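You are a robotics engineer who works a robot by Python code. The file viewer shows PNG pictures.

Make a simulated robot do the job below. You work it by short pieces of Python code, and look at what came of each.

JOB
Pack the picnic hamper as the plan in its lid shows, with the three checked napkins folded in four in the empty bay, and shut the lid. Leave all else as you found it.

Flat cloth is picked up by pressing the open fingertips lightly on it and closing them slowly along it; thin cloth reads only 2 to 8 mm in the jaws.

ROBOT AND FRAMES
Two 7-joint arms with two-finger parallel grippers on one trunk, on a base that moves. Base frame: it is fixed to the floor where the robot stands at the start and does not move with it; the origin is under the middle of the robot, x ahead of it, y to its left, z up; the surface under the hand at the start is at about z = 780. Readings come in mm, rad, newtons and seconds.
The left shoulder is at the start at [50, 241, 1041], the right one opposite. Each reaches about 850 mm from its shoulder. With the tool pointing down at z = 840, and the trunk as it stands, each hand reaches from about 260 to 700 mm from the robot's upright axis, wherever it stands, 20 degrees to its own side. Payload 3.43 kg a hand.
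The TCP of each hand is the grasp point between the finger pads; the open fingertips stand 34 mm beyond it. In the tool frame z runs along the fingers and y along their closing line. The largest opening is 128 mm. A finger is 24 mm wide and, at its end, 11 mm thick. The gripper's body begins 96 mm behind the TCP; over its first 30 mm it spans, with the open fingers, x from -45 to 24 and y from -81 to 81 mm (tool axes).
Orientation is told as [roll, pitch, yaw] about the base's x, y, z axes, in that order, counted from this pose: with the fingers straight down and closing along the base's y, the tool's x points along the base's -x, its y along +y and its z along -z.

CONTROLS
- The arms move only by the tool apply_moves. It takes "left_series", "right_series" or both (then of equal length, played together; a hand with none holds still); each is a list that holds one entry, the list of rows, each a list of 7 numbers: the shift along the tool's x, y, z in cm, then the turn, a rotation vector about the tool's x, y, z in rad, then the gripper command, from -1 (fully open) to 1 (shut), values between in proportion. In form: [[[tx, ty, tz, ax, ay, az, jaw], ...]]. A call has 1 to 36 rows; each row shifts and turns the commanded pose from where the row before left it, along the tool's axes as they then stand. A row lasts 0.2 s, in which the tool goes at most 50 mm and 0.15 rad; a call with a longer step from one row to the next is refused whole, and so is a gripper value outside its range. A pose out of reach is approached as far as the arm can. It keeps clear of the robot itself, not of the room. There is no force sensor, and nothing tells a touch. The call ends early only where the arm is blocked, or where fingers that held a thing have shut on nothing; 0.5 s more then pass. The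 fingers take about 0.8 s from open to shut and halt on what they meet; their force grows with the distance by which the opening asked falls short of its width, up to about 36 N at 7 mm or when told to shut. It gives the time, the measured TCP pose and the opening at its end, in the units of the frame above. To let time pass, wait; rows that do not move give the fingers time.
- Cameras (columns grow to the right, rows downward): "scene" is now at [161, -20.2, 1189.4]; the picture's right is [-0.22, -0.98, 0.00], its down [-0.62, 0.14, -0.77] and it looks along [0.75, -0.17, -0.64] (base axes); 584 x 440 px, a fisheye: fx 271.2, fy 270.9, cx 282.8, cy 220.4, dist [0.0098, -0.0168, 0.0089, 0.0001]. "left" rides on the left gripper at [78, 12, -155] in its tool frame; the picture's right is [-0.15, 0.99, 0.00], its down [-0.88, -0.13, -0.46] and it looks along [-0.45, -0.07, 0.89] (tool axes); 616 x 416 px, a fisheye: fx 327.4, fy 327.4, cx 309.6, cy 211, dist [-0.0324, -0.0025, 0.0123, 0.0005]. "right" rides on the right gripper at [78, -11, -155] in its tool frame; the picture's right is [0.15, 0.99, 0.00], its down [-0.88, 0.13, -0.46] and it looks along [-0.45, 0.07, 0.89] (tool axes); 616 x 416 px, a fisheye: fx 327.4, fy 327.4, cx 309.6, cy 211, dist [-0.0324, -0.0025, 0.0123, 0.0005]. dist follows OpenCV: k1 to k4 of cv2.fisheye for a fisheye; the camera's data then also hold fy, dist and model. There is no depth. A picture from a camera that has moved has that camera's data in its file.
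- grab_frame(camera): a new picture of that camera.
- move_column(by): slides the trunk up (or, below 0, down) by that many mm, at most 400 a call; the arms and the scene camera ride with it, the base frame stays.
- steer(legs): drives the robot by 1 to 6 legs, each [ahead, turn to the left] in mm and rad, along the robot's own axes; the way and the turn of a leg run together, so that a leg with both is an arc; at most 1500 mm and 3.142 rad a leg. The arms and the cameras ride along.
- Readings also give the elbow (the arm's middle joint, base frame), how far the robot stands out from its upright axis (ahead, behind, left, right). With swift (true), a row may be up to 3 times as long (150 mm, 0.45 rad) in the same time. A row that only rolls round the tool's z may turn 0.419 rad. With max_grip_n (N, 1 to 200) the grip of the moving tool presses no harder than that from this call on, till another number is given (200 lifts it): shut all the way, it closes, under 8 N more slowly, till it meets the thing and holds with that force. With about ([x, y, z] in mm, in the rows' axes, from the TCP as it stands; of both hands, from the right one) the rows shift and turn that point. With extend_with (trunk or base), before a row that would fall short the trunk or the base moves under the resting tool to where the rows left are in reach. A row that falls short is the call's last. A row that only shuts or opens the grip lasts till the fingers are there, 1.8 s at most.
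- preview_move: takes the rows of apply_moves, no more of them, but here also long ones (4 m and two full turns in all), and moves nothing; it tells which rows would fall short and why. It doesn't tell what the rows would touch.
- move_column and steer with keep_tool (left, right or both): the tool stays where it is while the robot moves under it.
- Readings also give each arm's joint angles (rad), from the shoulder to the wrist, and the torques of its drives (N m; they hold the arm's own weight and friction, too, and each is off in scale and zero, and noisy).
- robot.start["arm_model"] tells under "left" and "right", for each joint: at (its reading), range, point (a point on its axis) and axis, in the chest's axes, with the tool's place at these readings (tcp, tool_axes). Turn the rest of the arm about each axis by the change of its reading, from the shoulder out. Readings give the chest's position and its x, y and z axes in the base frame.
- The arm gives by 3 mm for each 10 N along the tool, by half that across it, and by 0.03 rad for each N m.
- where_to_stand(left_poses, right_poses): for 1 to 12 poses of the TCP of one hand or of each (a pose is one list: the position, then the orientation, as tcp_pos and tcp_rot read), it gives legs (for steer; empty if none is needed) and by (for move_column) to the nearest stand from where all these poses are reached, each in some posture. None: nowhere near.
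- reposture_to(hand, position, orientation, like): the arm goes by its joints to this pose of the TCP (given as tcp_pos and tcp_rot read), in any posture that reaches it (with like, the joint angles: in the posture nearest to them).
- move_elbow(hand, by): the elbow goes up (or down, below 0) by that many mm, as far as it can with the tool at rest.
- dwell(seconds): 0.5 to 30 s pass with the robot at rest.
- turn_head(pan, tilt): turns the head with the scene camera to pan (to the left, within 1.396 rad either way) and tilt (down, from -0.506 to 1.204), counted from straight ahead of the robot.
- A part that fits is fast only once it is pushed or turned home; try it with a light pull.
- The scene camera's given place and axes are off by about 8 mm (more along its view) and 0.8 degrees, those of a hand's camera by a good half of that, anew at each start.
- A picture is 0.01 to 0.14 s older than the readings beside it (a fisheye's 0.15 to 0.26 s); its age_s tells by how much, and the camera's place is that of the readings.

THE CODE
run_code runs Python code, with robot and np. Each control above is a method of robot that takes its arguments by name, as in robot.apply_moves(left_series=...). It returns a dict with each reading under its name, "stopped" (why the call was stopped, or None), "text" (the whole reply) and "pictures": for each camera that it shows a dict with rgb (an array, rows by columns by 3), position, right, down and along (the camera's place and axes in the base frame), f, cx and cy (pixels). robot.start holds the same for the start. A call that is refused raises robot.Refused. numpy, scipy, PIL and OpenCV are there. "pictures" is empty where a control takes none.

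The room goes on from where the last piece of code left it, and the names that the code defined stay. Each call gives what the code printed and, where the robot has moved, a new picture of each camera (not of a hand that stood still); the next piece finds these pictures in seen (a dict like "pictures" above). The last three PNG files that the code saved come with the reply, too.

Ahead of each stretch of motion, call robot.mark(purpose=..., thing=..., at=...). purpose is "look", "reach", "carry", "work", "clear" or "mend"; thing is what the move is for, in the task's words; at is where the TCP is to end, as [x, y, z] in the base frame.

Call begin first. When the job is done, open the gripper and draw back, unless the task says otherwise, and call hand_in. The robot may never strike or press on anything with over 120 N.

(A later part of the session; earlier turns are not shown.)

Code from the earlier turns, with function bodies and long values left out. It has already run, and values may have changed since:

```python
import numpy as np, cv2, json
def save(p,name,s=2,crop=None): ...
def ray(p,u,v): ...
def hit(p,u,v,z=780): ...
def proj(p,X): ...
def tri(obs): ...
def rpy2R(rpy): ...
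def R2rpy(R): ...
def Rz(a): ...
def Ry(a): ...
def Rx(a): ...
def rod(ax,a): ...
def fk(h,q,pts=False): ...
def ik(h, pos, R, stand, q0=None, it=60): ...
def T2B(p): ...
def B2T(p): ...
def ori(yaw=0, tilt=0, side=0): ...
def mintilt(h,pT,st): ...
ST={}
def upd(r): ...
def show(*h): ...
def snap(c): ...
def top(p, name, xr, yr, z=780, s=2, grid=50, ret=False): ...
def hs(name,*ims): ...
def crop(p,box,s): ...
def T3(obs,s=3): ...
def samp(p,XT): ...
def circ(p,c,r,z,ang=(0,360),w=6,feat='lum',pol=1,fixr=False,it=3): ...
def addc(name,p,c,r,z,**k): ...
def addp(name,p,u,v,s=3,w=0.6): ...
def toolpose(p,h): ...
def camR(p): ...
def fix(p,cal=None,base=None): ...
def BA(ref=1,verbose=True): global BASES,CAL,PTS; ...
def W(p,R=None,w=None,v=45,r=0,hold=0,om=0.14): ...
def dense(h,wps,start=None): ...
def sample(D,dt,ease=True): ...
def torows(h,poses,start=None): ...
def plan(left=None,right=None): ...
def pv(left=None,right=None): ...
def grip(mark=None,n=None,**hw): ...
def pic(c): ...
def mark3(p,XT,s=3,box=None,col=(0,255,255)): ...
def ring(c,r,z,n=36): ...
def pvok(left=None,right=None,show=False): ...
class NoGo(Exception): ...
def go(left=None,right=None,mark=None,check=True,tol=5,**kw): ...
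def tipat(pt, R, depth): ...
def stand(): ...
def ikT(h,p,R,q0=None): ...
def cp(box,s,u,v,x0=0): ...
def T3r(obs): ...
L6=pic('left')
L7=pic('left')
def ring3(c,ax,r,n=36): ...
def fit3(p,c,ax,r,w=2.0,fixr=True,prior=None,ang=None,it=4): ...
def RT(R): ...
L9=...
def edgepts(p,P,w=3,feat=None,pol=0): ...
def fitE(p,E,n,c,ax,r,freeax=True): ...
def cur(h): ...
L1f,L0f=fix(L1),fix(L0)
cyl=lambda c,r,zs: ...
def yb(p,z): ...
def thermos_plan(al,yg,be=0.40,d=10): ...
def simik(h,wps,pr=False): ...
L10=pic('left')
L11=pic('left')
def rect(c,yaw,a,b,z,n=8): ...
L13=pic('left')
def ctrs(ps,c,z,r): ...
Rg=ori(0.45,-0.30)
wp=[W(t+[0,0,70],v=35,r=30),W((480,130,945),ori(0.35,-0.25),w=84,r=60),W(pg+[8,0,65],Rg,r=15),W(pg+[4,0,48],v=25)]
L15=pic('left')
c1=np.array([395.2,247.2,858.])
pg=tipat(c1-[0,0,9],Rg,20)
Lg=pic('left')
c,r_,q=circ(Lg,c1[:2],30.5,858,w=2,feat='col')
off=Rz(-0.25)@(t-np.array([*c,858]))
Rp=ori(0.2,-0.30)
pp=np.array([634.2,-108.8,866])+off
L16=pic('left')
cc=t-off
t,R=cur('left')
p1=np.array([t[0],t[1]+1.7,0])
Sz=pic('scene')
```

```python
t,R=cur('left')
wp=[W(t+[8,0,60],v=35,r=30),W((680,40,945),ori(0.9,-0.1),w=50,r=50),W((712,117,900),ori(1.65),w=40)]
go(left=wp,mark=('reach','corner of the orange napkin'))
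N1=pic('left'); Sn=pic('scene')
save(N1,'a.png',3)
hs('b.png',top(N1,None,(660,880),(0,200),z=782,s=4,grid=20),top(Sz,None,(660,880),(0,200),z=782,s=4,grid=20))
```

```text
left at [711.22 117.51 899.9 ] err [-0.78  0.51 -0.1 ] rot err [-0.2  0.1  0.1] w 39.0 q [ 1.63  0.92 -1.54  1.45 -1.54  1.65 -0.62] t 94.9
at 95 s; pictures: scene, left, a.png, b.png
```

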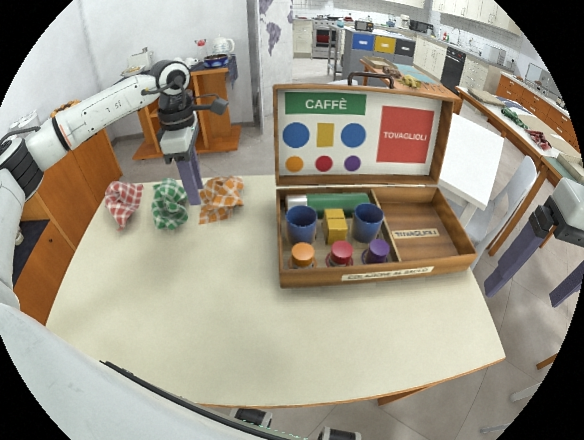

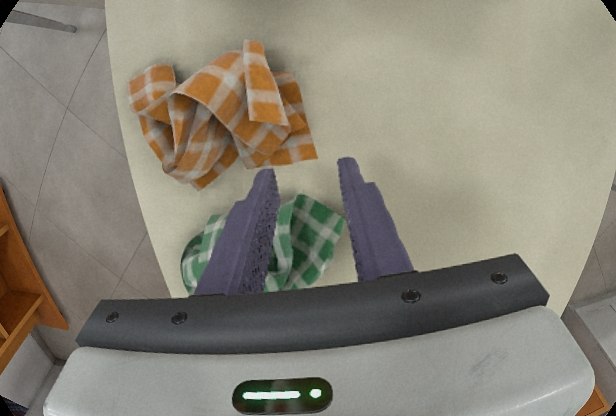

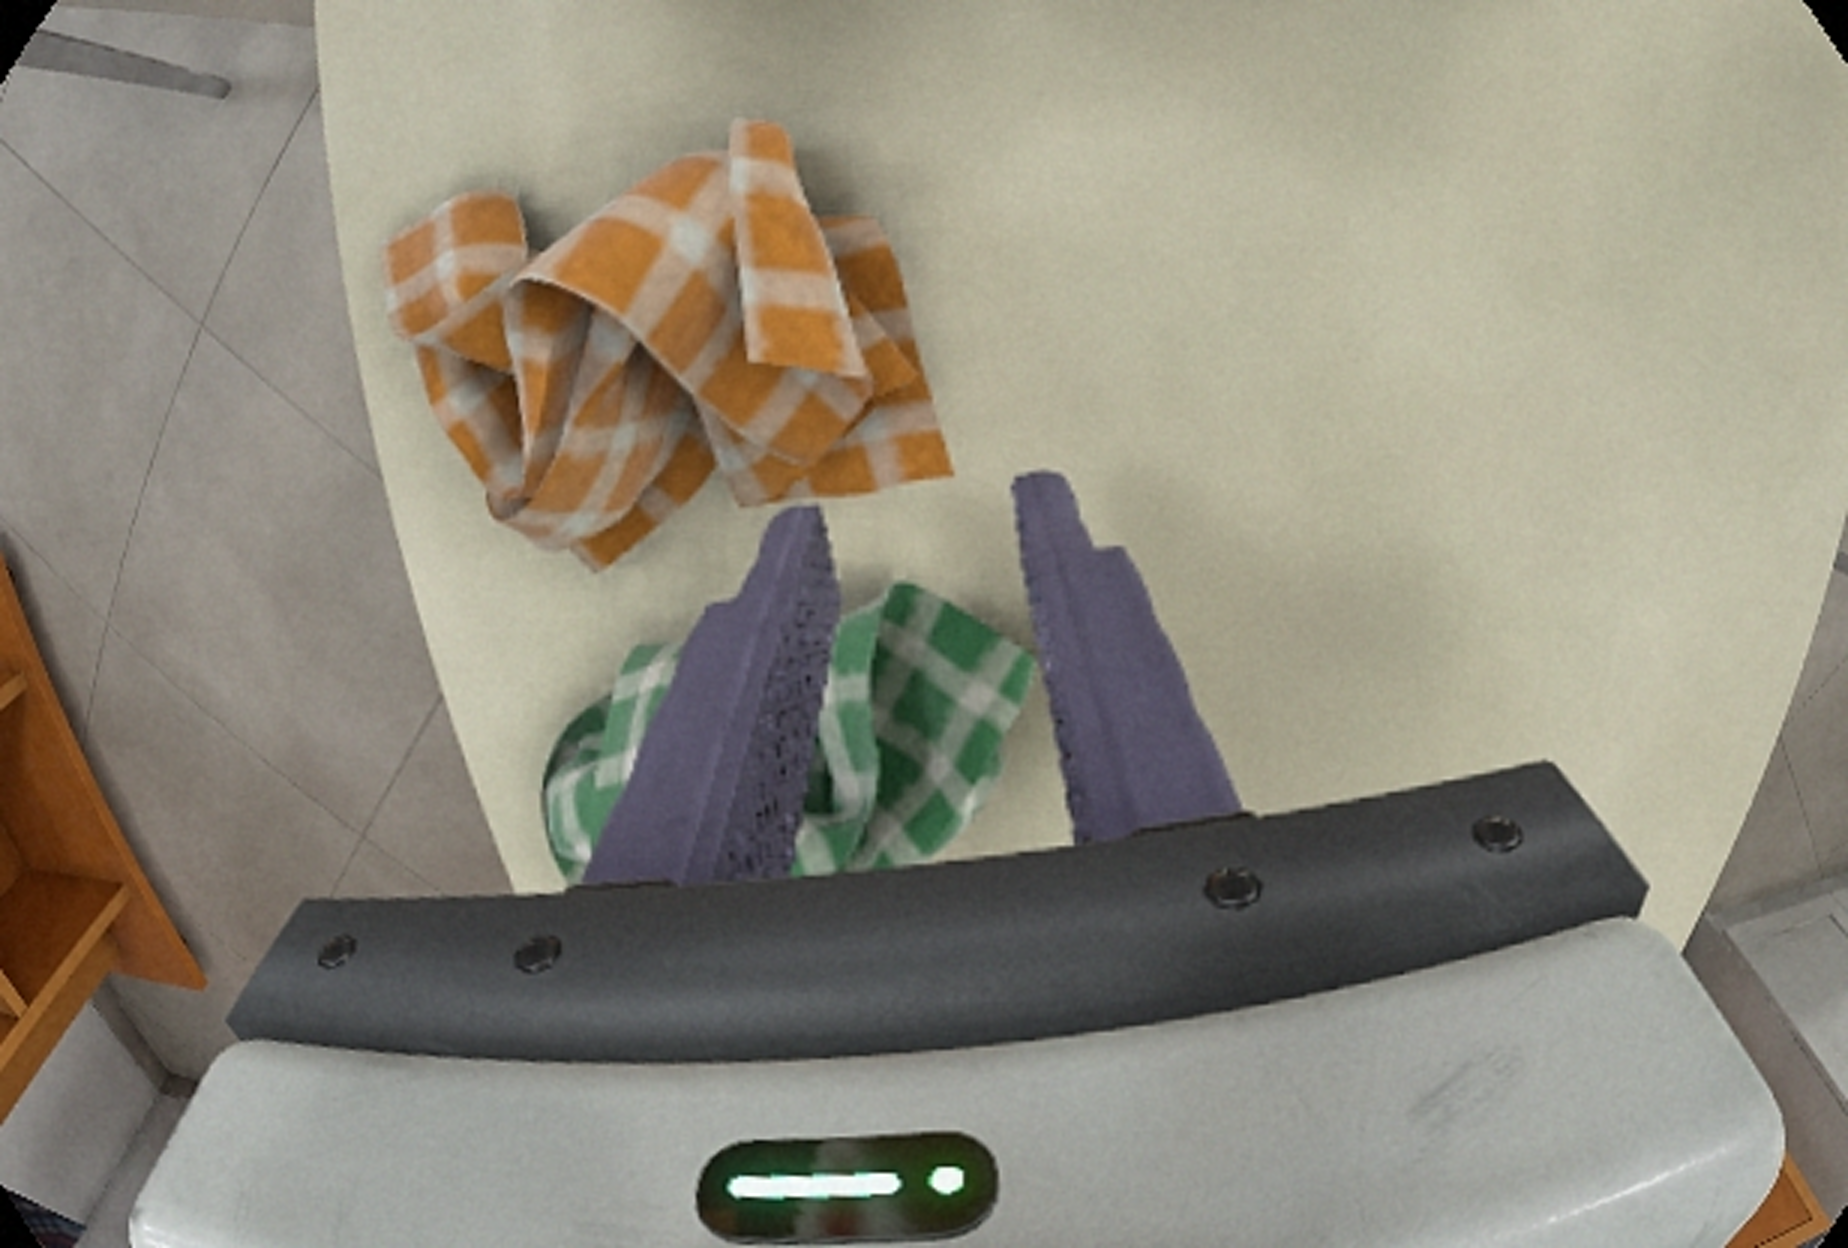

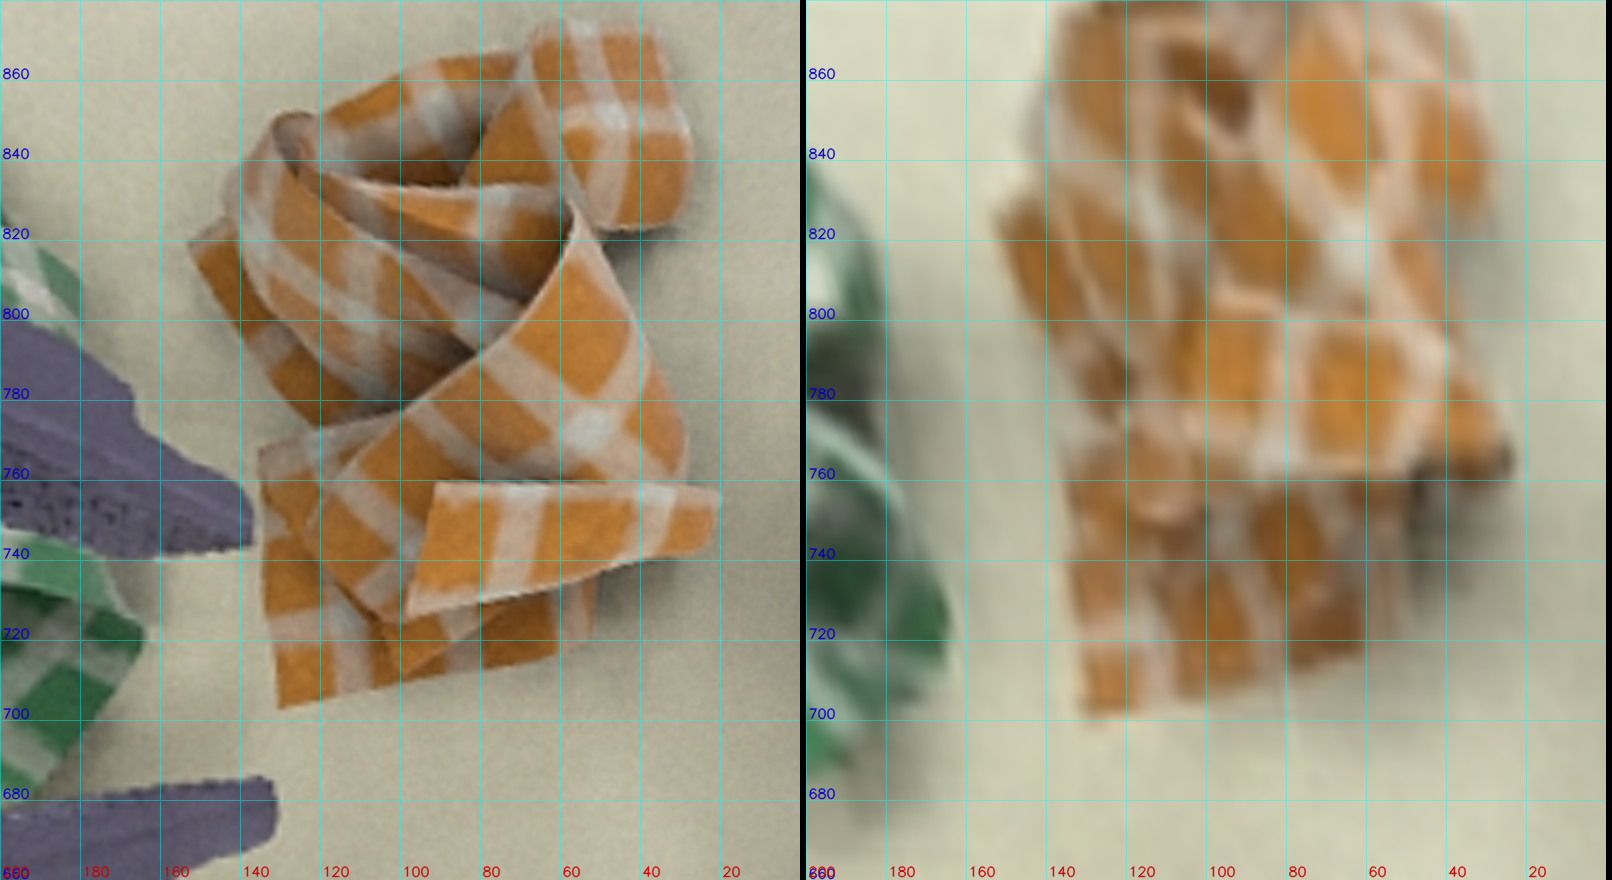

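```python
def P3(p,u,v,s=3): return (p,(u+.5)/s-.5,(v+.5)/s-.5)
print('K2',T3r([P3(N1,748,362),(L13,*cp((0,225),7,957,357,806)),(L1f,*cp((455,75),8,352,887)),P3(L10,66,472)]))
print('K2b',T3r([P3(N1,872,380),(L13,*cp((0,225),7,1045,236,806))]))
print('K2c',T3r([P3(N1,732,120),(L13,*cp((0,225),7,853,150,806))]))
print('K1',T3r([P3(N1,953,476),(L13,*cp((0,225),7,1248,156,806)),P3(L10,293,304),(L11,*cp((0,10),4,223,167))]))
print('K3',T3r([P3(N1,598,573),(L13,*cp((0,225),7,1310,572,806))]))
hs('a.png',crop(N1,(200,30,330,180),7),crop(L10,(0,70,110,190),8))
hs('b.png',crop(L6,(230,0,460,110),6))
hs('c.png',crop(L7,(490,120,600,230),8),crop(L9,(485,105,600,215),8))
```

```text
K2 (array([748.84,  83.59, 831.55]), [1.5, 0.3, 2.7, 3.5])
K2b (array([723.27,  95.26, 808.41]), [1.2, 1.2])
K2c (array([752.58,  20.27, 799.1 ]), [1.7, 1.7])
K1 (array([702.49, 133.75, 778.95]), [2.0, 0.6, 2.2, 0.6])
K3 (array([816.04, 151.6 , 787.29]), [0.4, 0.4])
at 95 s; pictures: a.png, b.png, c.png
```

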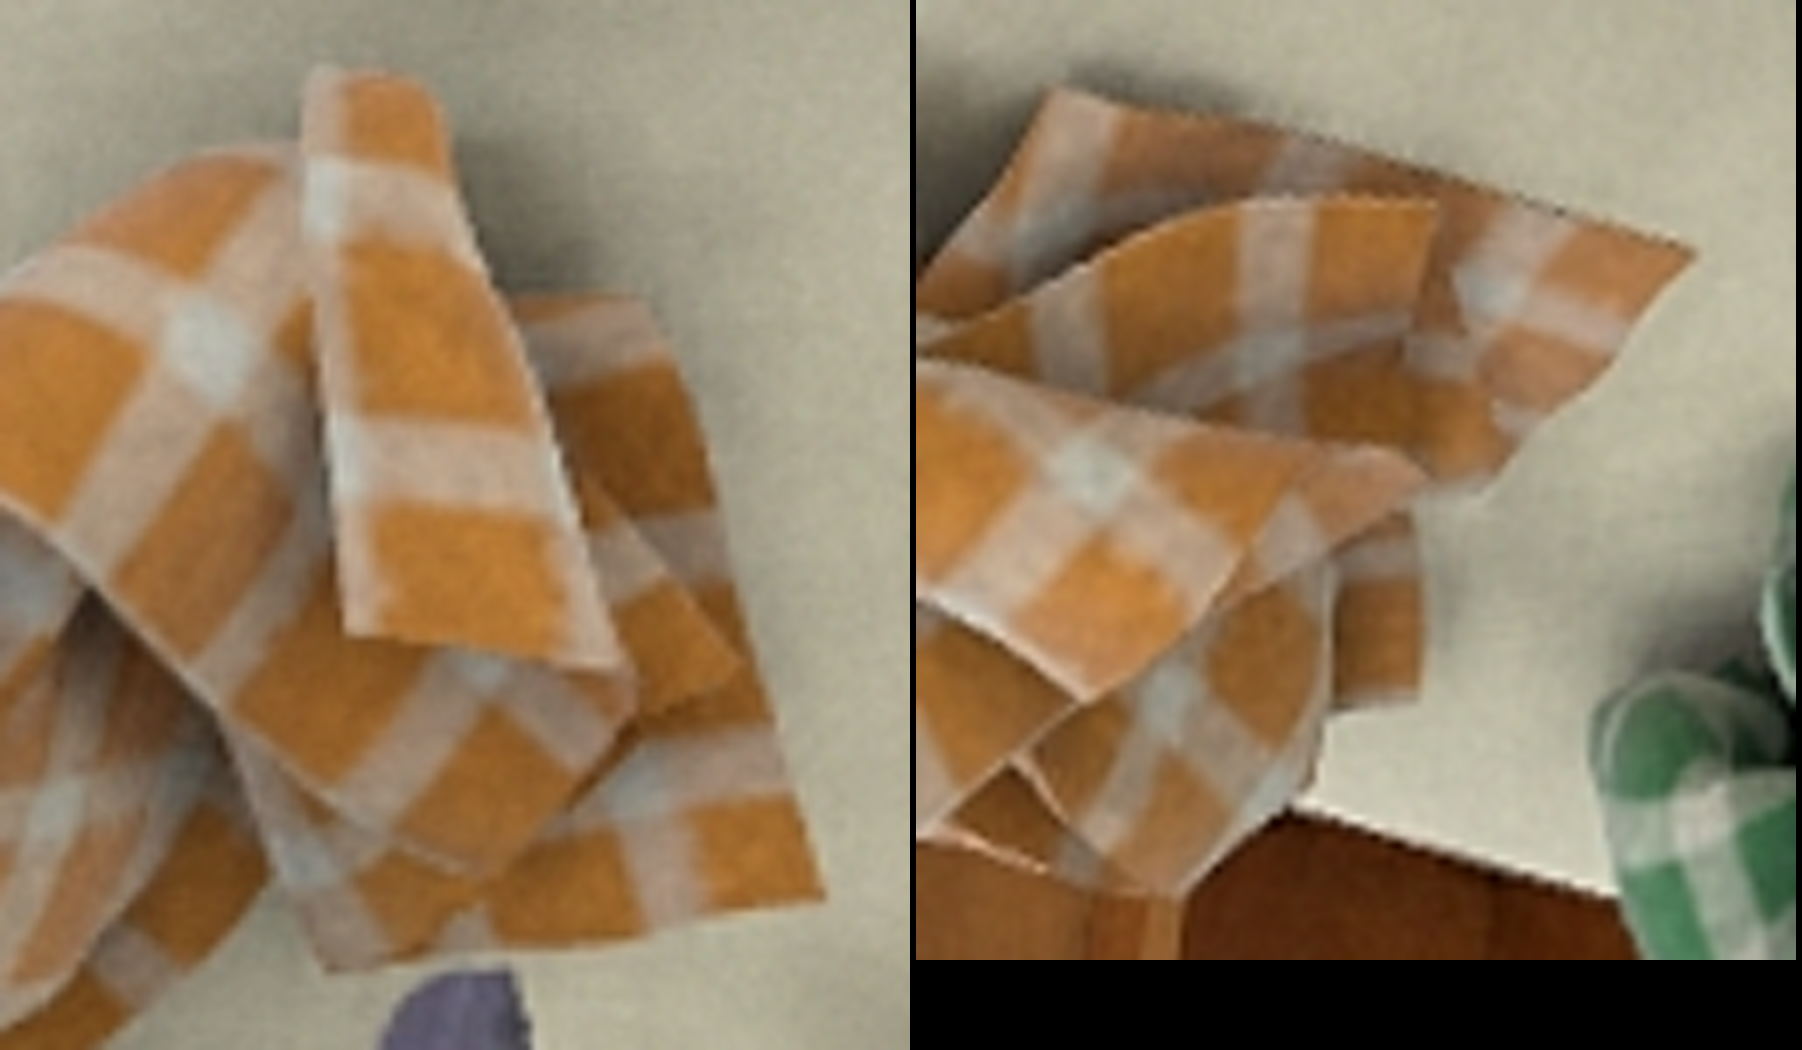

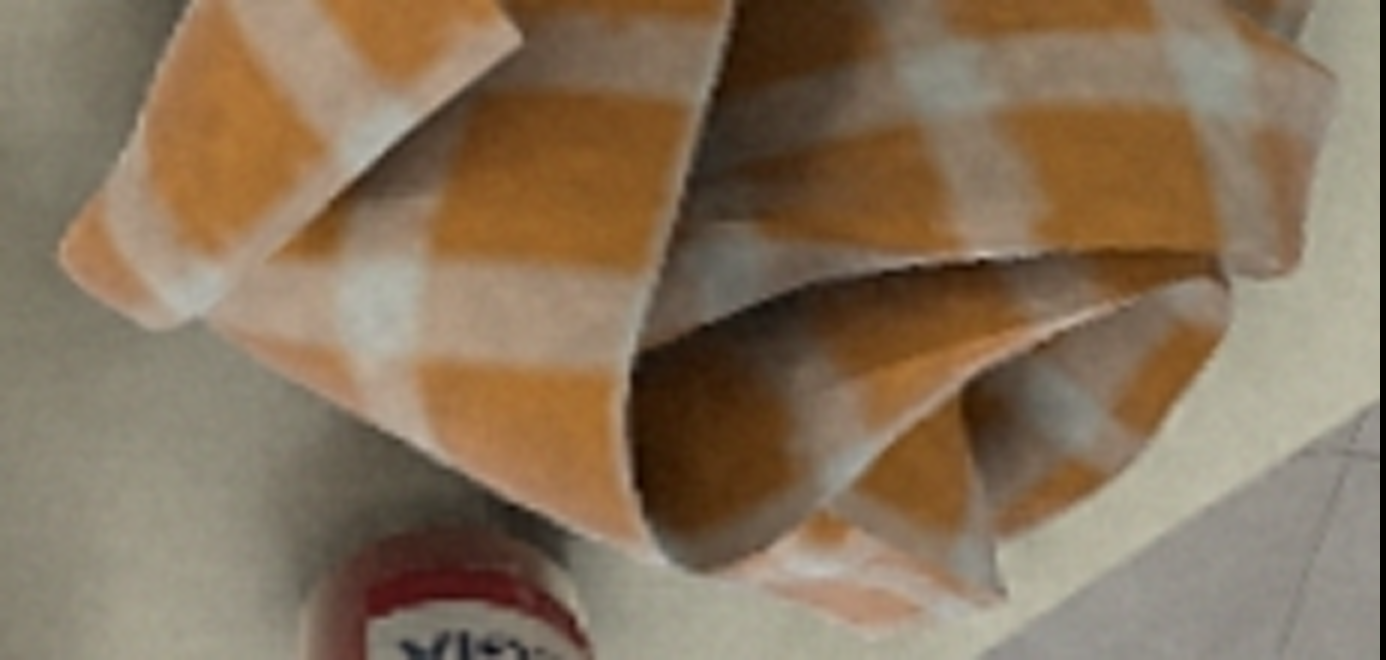

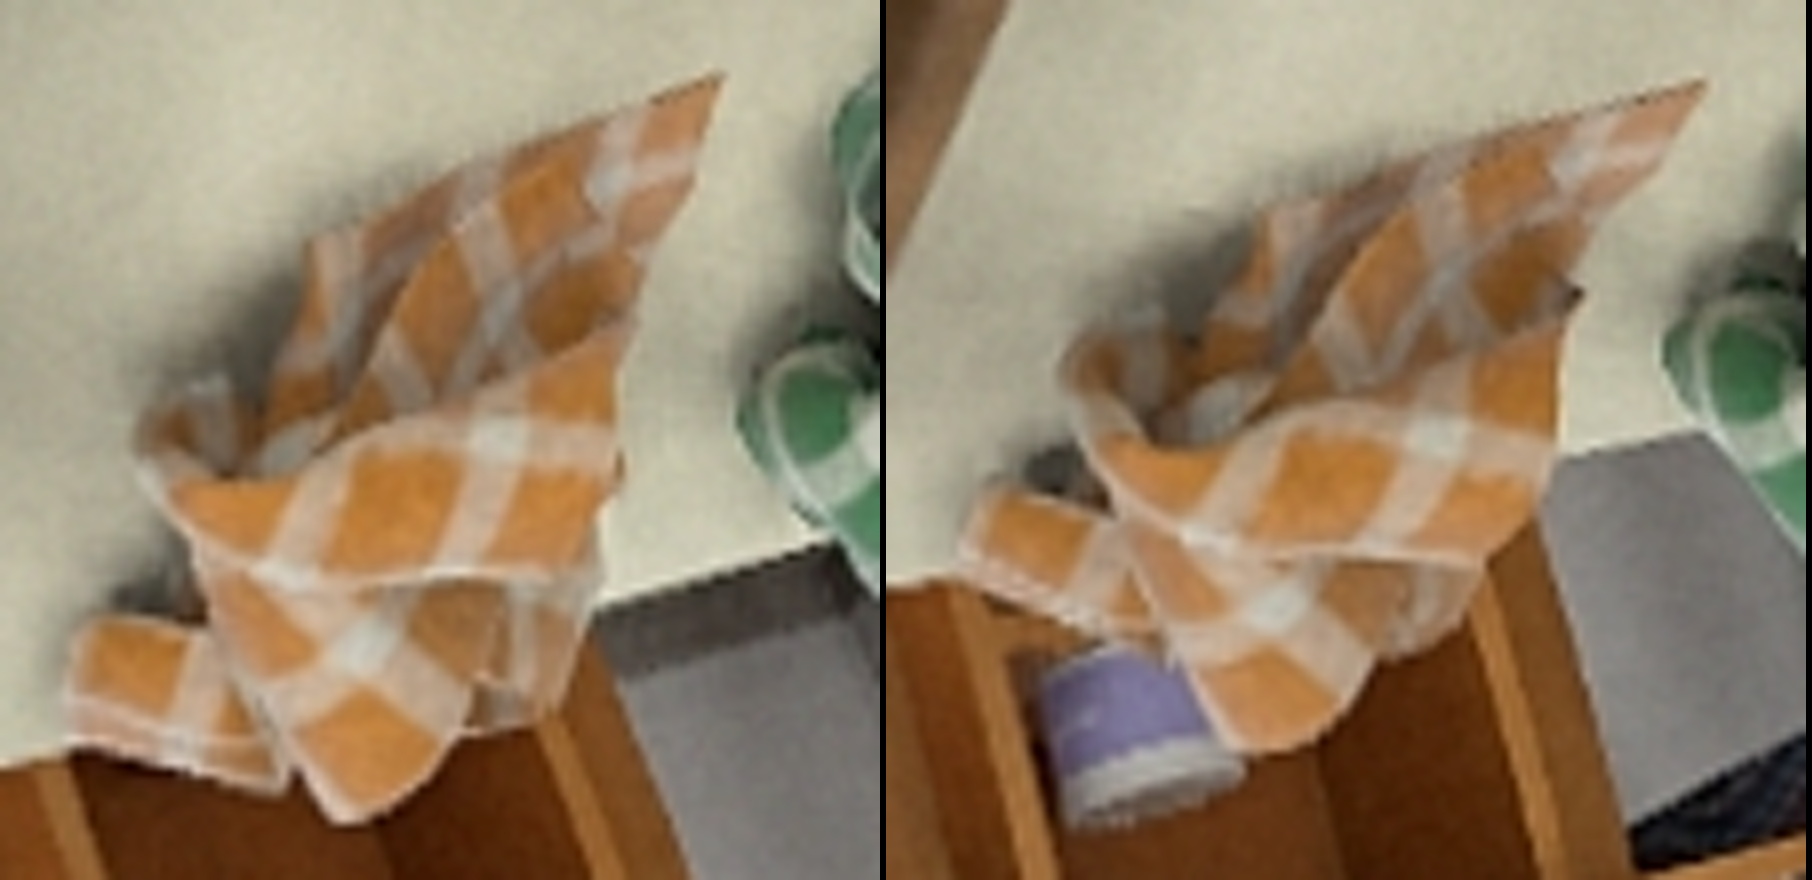

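```python
A=(200,30); B=(490,120); C=(485,105)
print('cross',T3r([(N1,*cp(A,7,205,350)),(L7,*cp(B,8,365,650)),(L9,*cp(C,8,1280,606,886)),(L6,*cp((230,0),6,380,310))]))
print('flap stripe far',T3r([(N1,*cp(A,7,335,462)),(L7,*cp(B,8,448,572)),(L9,*cp(C,8,1383,548,886)),(L6,*cp((230,0),6,392,146))]))
print('flap stripe near',T3r([(N1,*cp(A,7,560,490)),(L7,*cp(B,8,497,438)),(L9,*cp(C,8,1440,437,886))]))
print('K2',T3r([(N1,*cp(A,7,345,634)),(L9,*cp(C,8,1484,557,886)),(L6,*cp((230,0),6,523,41))]))
print('sheet edge',T3r([(N1,*cp(A,7,208,685)),(L6,*cp((230,0),6,728,20))]),T3r([(N1,*cp(A,7,62,548)),(L6,*cp((230,0),6,645,320))]))
print('K4',T3r([(N1,*cp(A,7,742,662)),(L10,*cp((0,70),8,1438,203,916))]))
```

```text
cross (array([761.92,  49.71, 828.47]), [1.6, 2.2, 1.3, 2.2])
flap stripe far (array([750.39,  63.9 , 825.54]), [1.1, 3.0, 2.8, 3.3])
flap stripe near (array([728.25,  70.57, 815.87]), [0.9, 2.4, 1.9])
K2 (array([749.42,  81.67, 832.76]), [0.3, 2.8, 2.9])
sheet edge (array([769.8 ,  89.54, 814.95]), [0.7, 0.7]) (array([775.19,  68.36, 842.44]), [0.4, 0.4])
K4 (array([710.7 , 101.14, 783.3 ]), [2.5, 2.5])
at 95 s; pictures: none, as the robot has not moved
```

```python
go(left=[W((741,80,885),ori(1.65),w=30,r=12,v=30),W((741,80,848),w=28,v=18)],mark=('reach','corner of the orange napkin'))
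Na=pic('left')
go(left=[W(None,w=0,hold=4)],mark=('reach','corner of the orange napkin'),max_grip_n=36,check=False)
Nb=pic('left')
go(left=[W((735,85,900),v=25)],mark=('carry','orange napkin'))
Nc=pic('left')
hs('a.png',*[crop(p,(200,30,400,260),3) for p in (Na,Nb,Nc)])
hs('b.png',crop(pic('scene'),(150,100,290,240),7))
```

```text
left at [741.27  79.71 847.7 ] err [ 0.27 -0.29 -0.3 ] rot err [-0.1 -0.2  0.1] w 30.0 q [ 1.53  0.77 -1.57  1.26 -1.59  1.54 -0.65] t 96.4
left at [741.17  79.73 847.6 ] err [-0.1   0.02 -0.1 ] rot err [ 0.   0.  -0.1] w 2.0 q [ 1.53  0.77 -1.57  1.26 -1.59  1.54 -0.65] t 103.5
left at [734.78  85.73 901.1 ] err [-0.22  0.73  1.1 ] rot err [-0.  -0.   0.1] w 2.0 q [ 1.62  0.8  -1.53  1.3  -1.56  1.65 -0.64] t 104.5
at 105 s; pictures: scene, left, a.png, b.png
```

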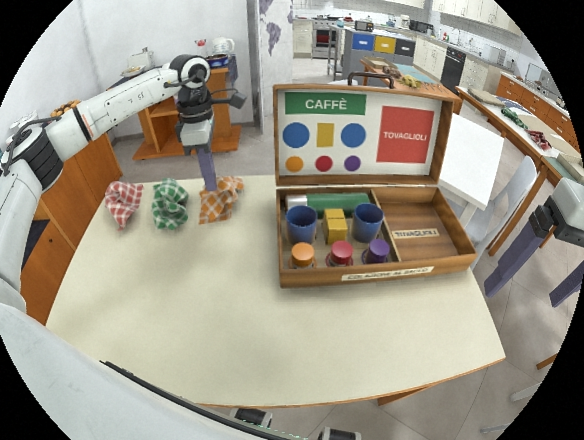

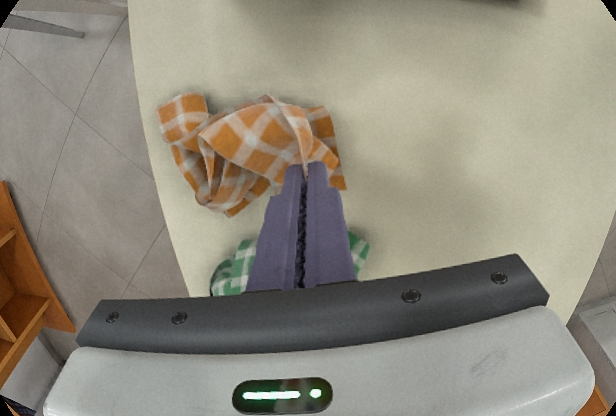

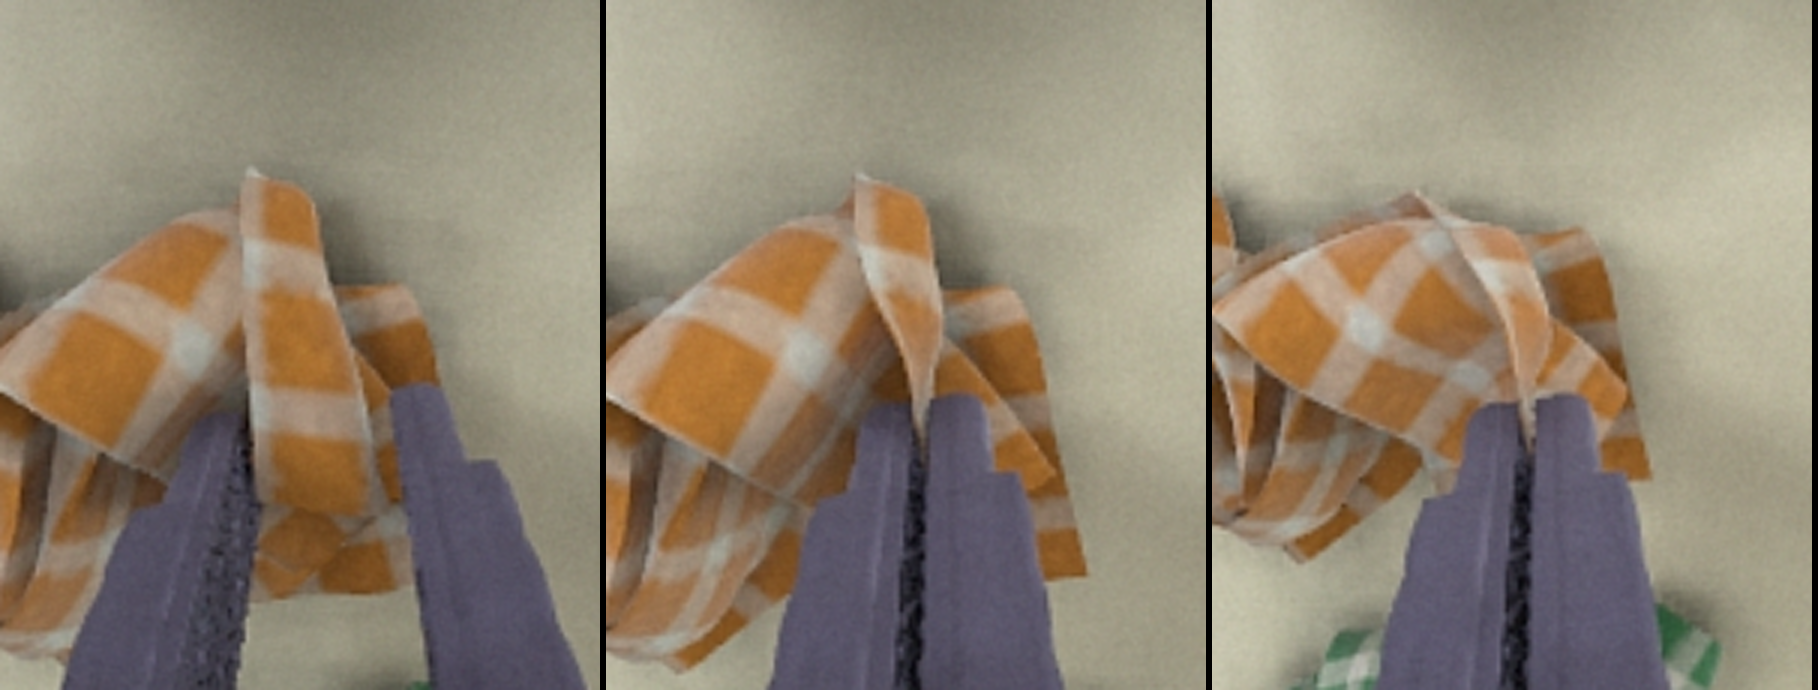

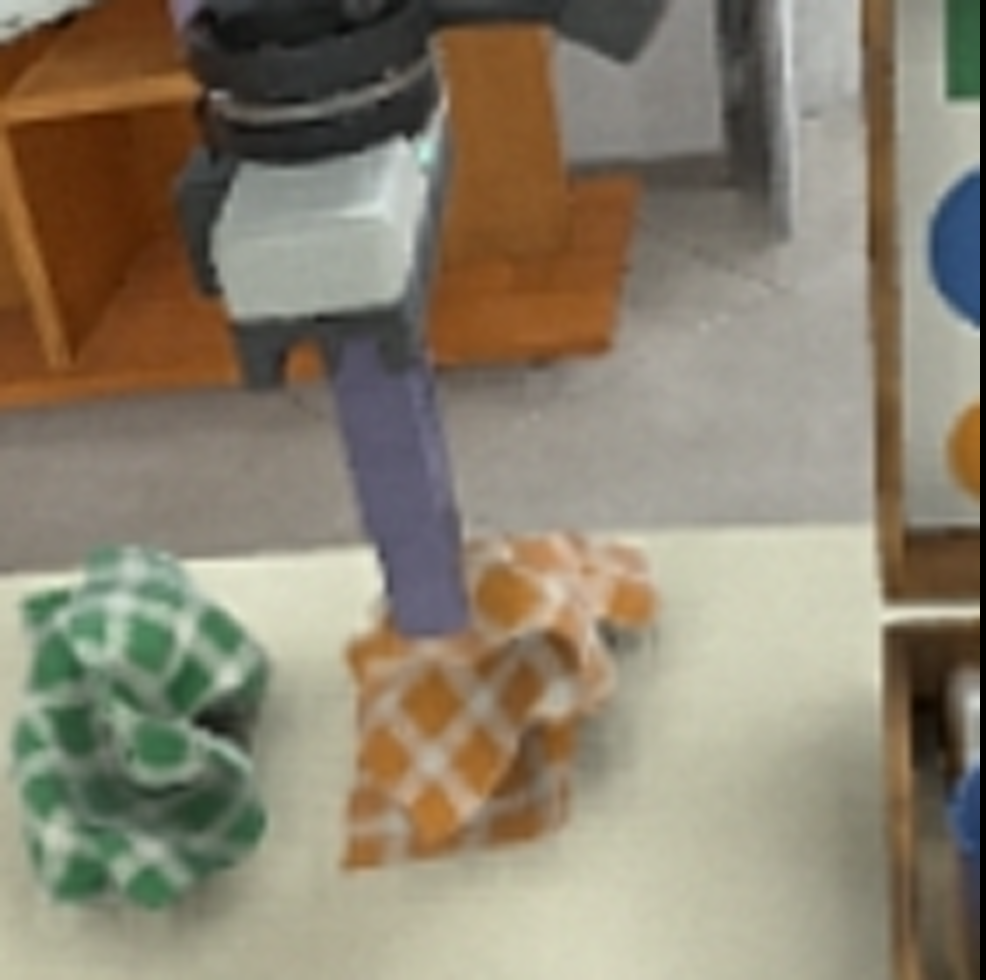

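```python
wp=[W((700,95,1050),v=35,r=80),W((560,170,1200),ori(1.57,-0.2),v=40)]
go(left=wp,mark=('carry','orange napkin'))
robot.mark(purpose='look',thing='hanging orange napkin',at=ST['left_tcp_pos'])
upd(robot.turn_head(pan=0.7,tilt=0.6))
Nd=pic('left'); Sd=pic('scene')
save(Sd,'a.png',3); hs('b.png',crop(Nd,(180,30,440,280),4))
```

```text
left at [ 560.19  169.02 1200.2 ] err [ 0.19 -0.98  0.2 ] rot err [ 0.3  0.1 -0. ] w 2.0 q [ 2.69  1.04 -1.96  1.55 -0.88  2.01 -0.59] t 107.3
at 110 s; pictures: scene, left, a.png, b.png
```

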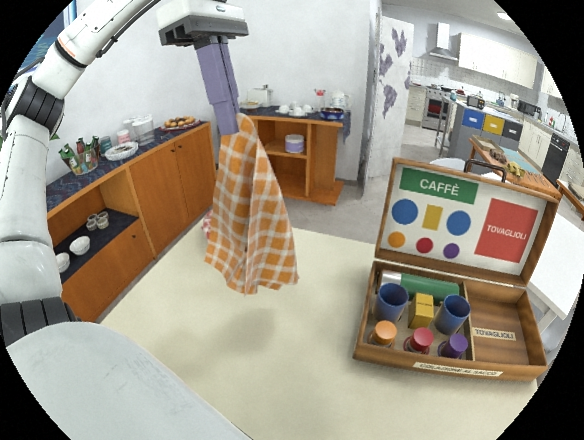

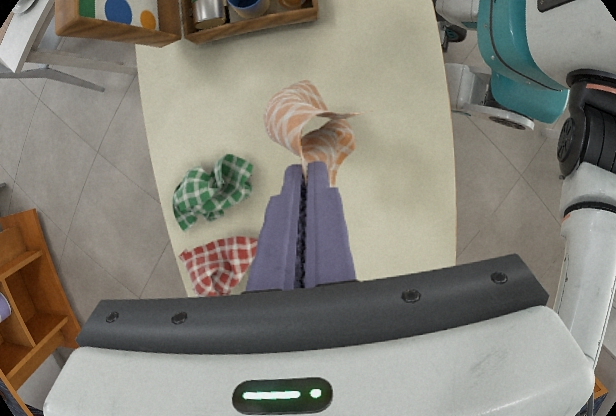

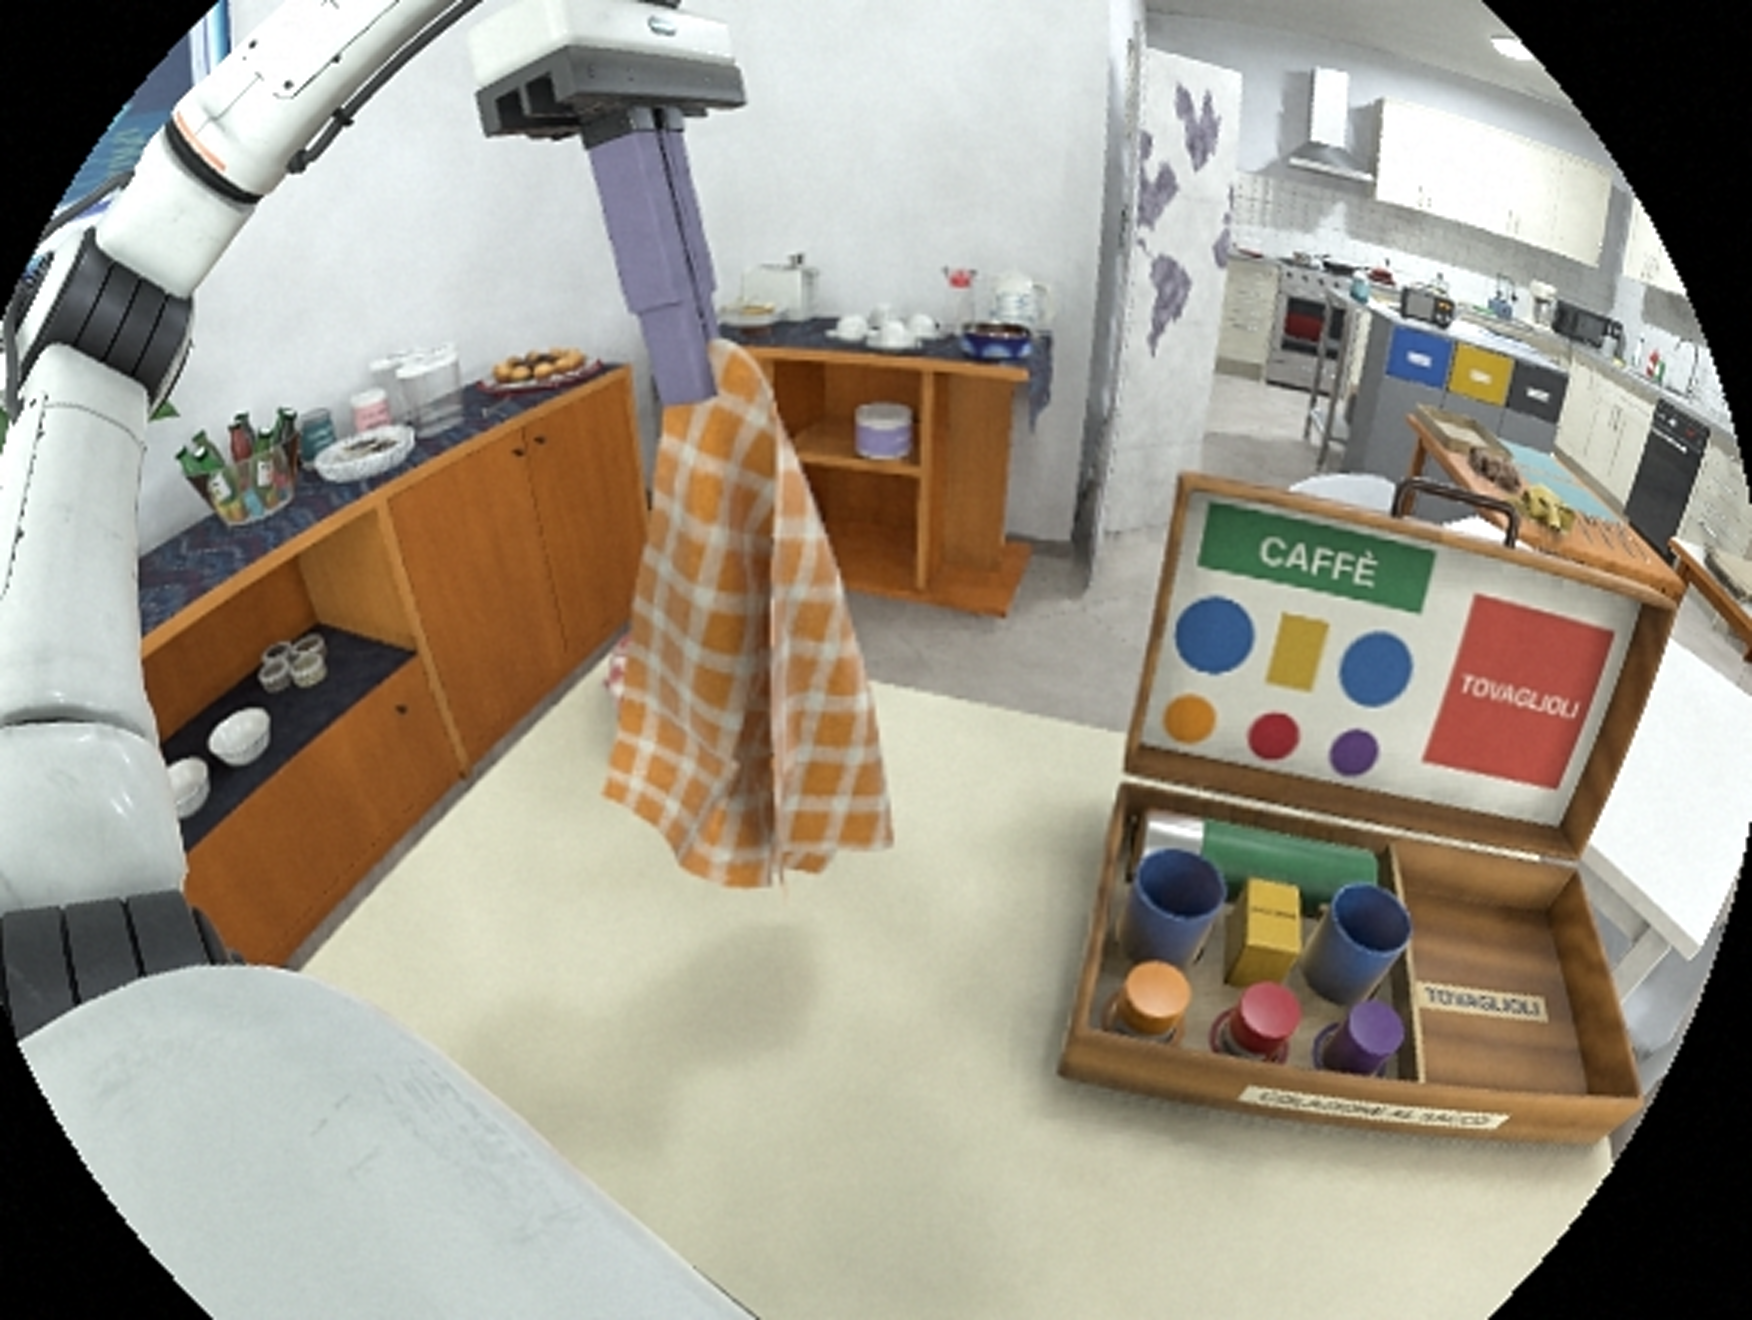

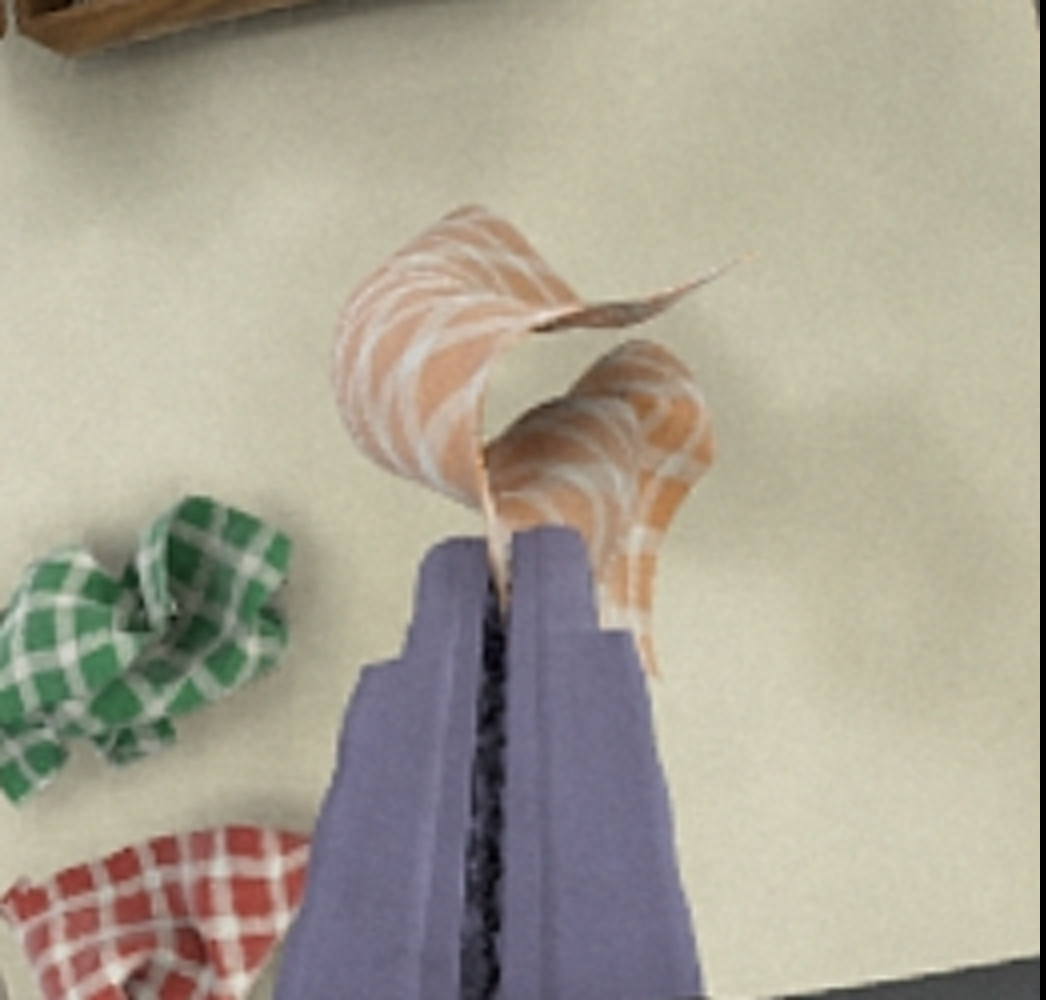

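```python
t,R=cur('left'); tip=t+RT(R)@[0,0,34]
k,e=T3r([P3(Sd,786,903),(Nd,*cp((180,30),4,754,255))]); print('right corner',k,e,np.linalg.norm(k-tip))
k2,e=T3r([P3(Sd,604,795),(Nd,*cp((180,30),4,660,682))]); print('left corner',k2,e,np.linalg.norm(k2-tip))
k3,e=T3r([P3(Sd,893,846),(Nd,*cp((180,30),4,470,207))]); print('fold',k3,e,np.linalg.norm(k3-tip))
print(tip)
hs('a.png',crop(Sd,(190,100,320,310),7),crop(Nd,(400,0,616,220),4))
hs('b.png',top(Nd,None,(100,500),(-350,350),z=780,s=1.3,grid=50),top(Nd,None,(100,500),(-350,350),z=900,s=1.3,grid=50))
Rd=pic('right'); save(Rd,'c.png',2.5)
```

```text
right corner [481.1   98.92 947.99] [1.8, 1.8] 240.87828558321178
left corner [528.72 240.82 929.31] [0.9, 0.9] 251.78794866937315
fold [569.42  69.27 910.6 ] [1.0, 1.0] 272.35656144289027
[ 560.44  162.28 1166.42]
at 112 s; pictures: a.png, b.png, c.png
```

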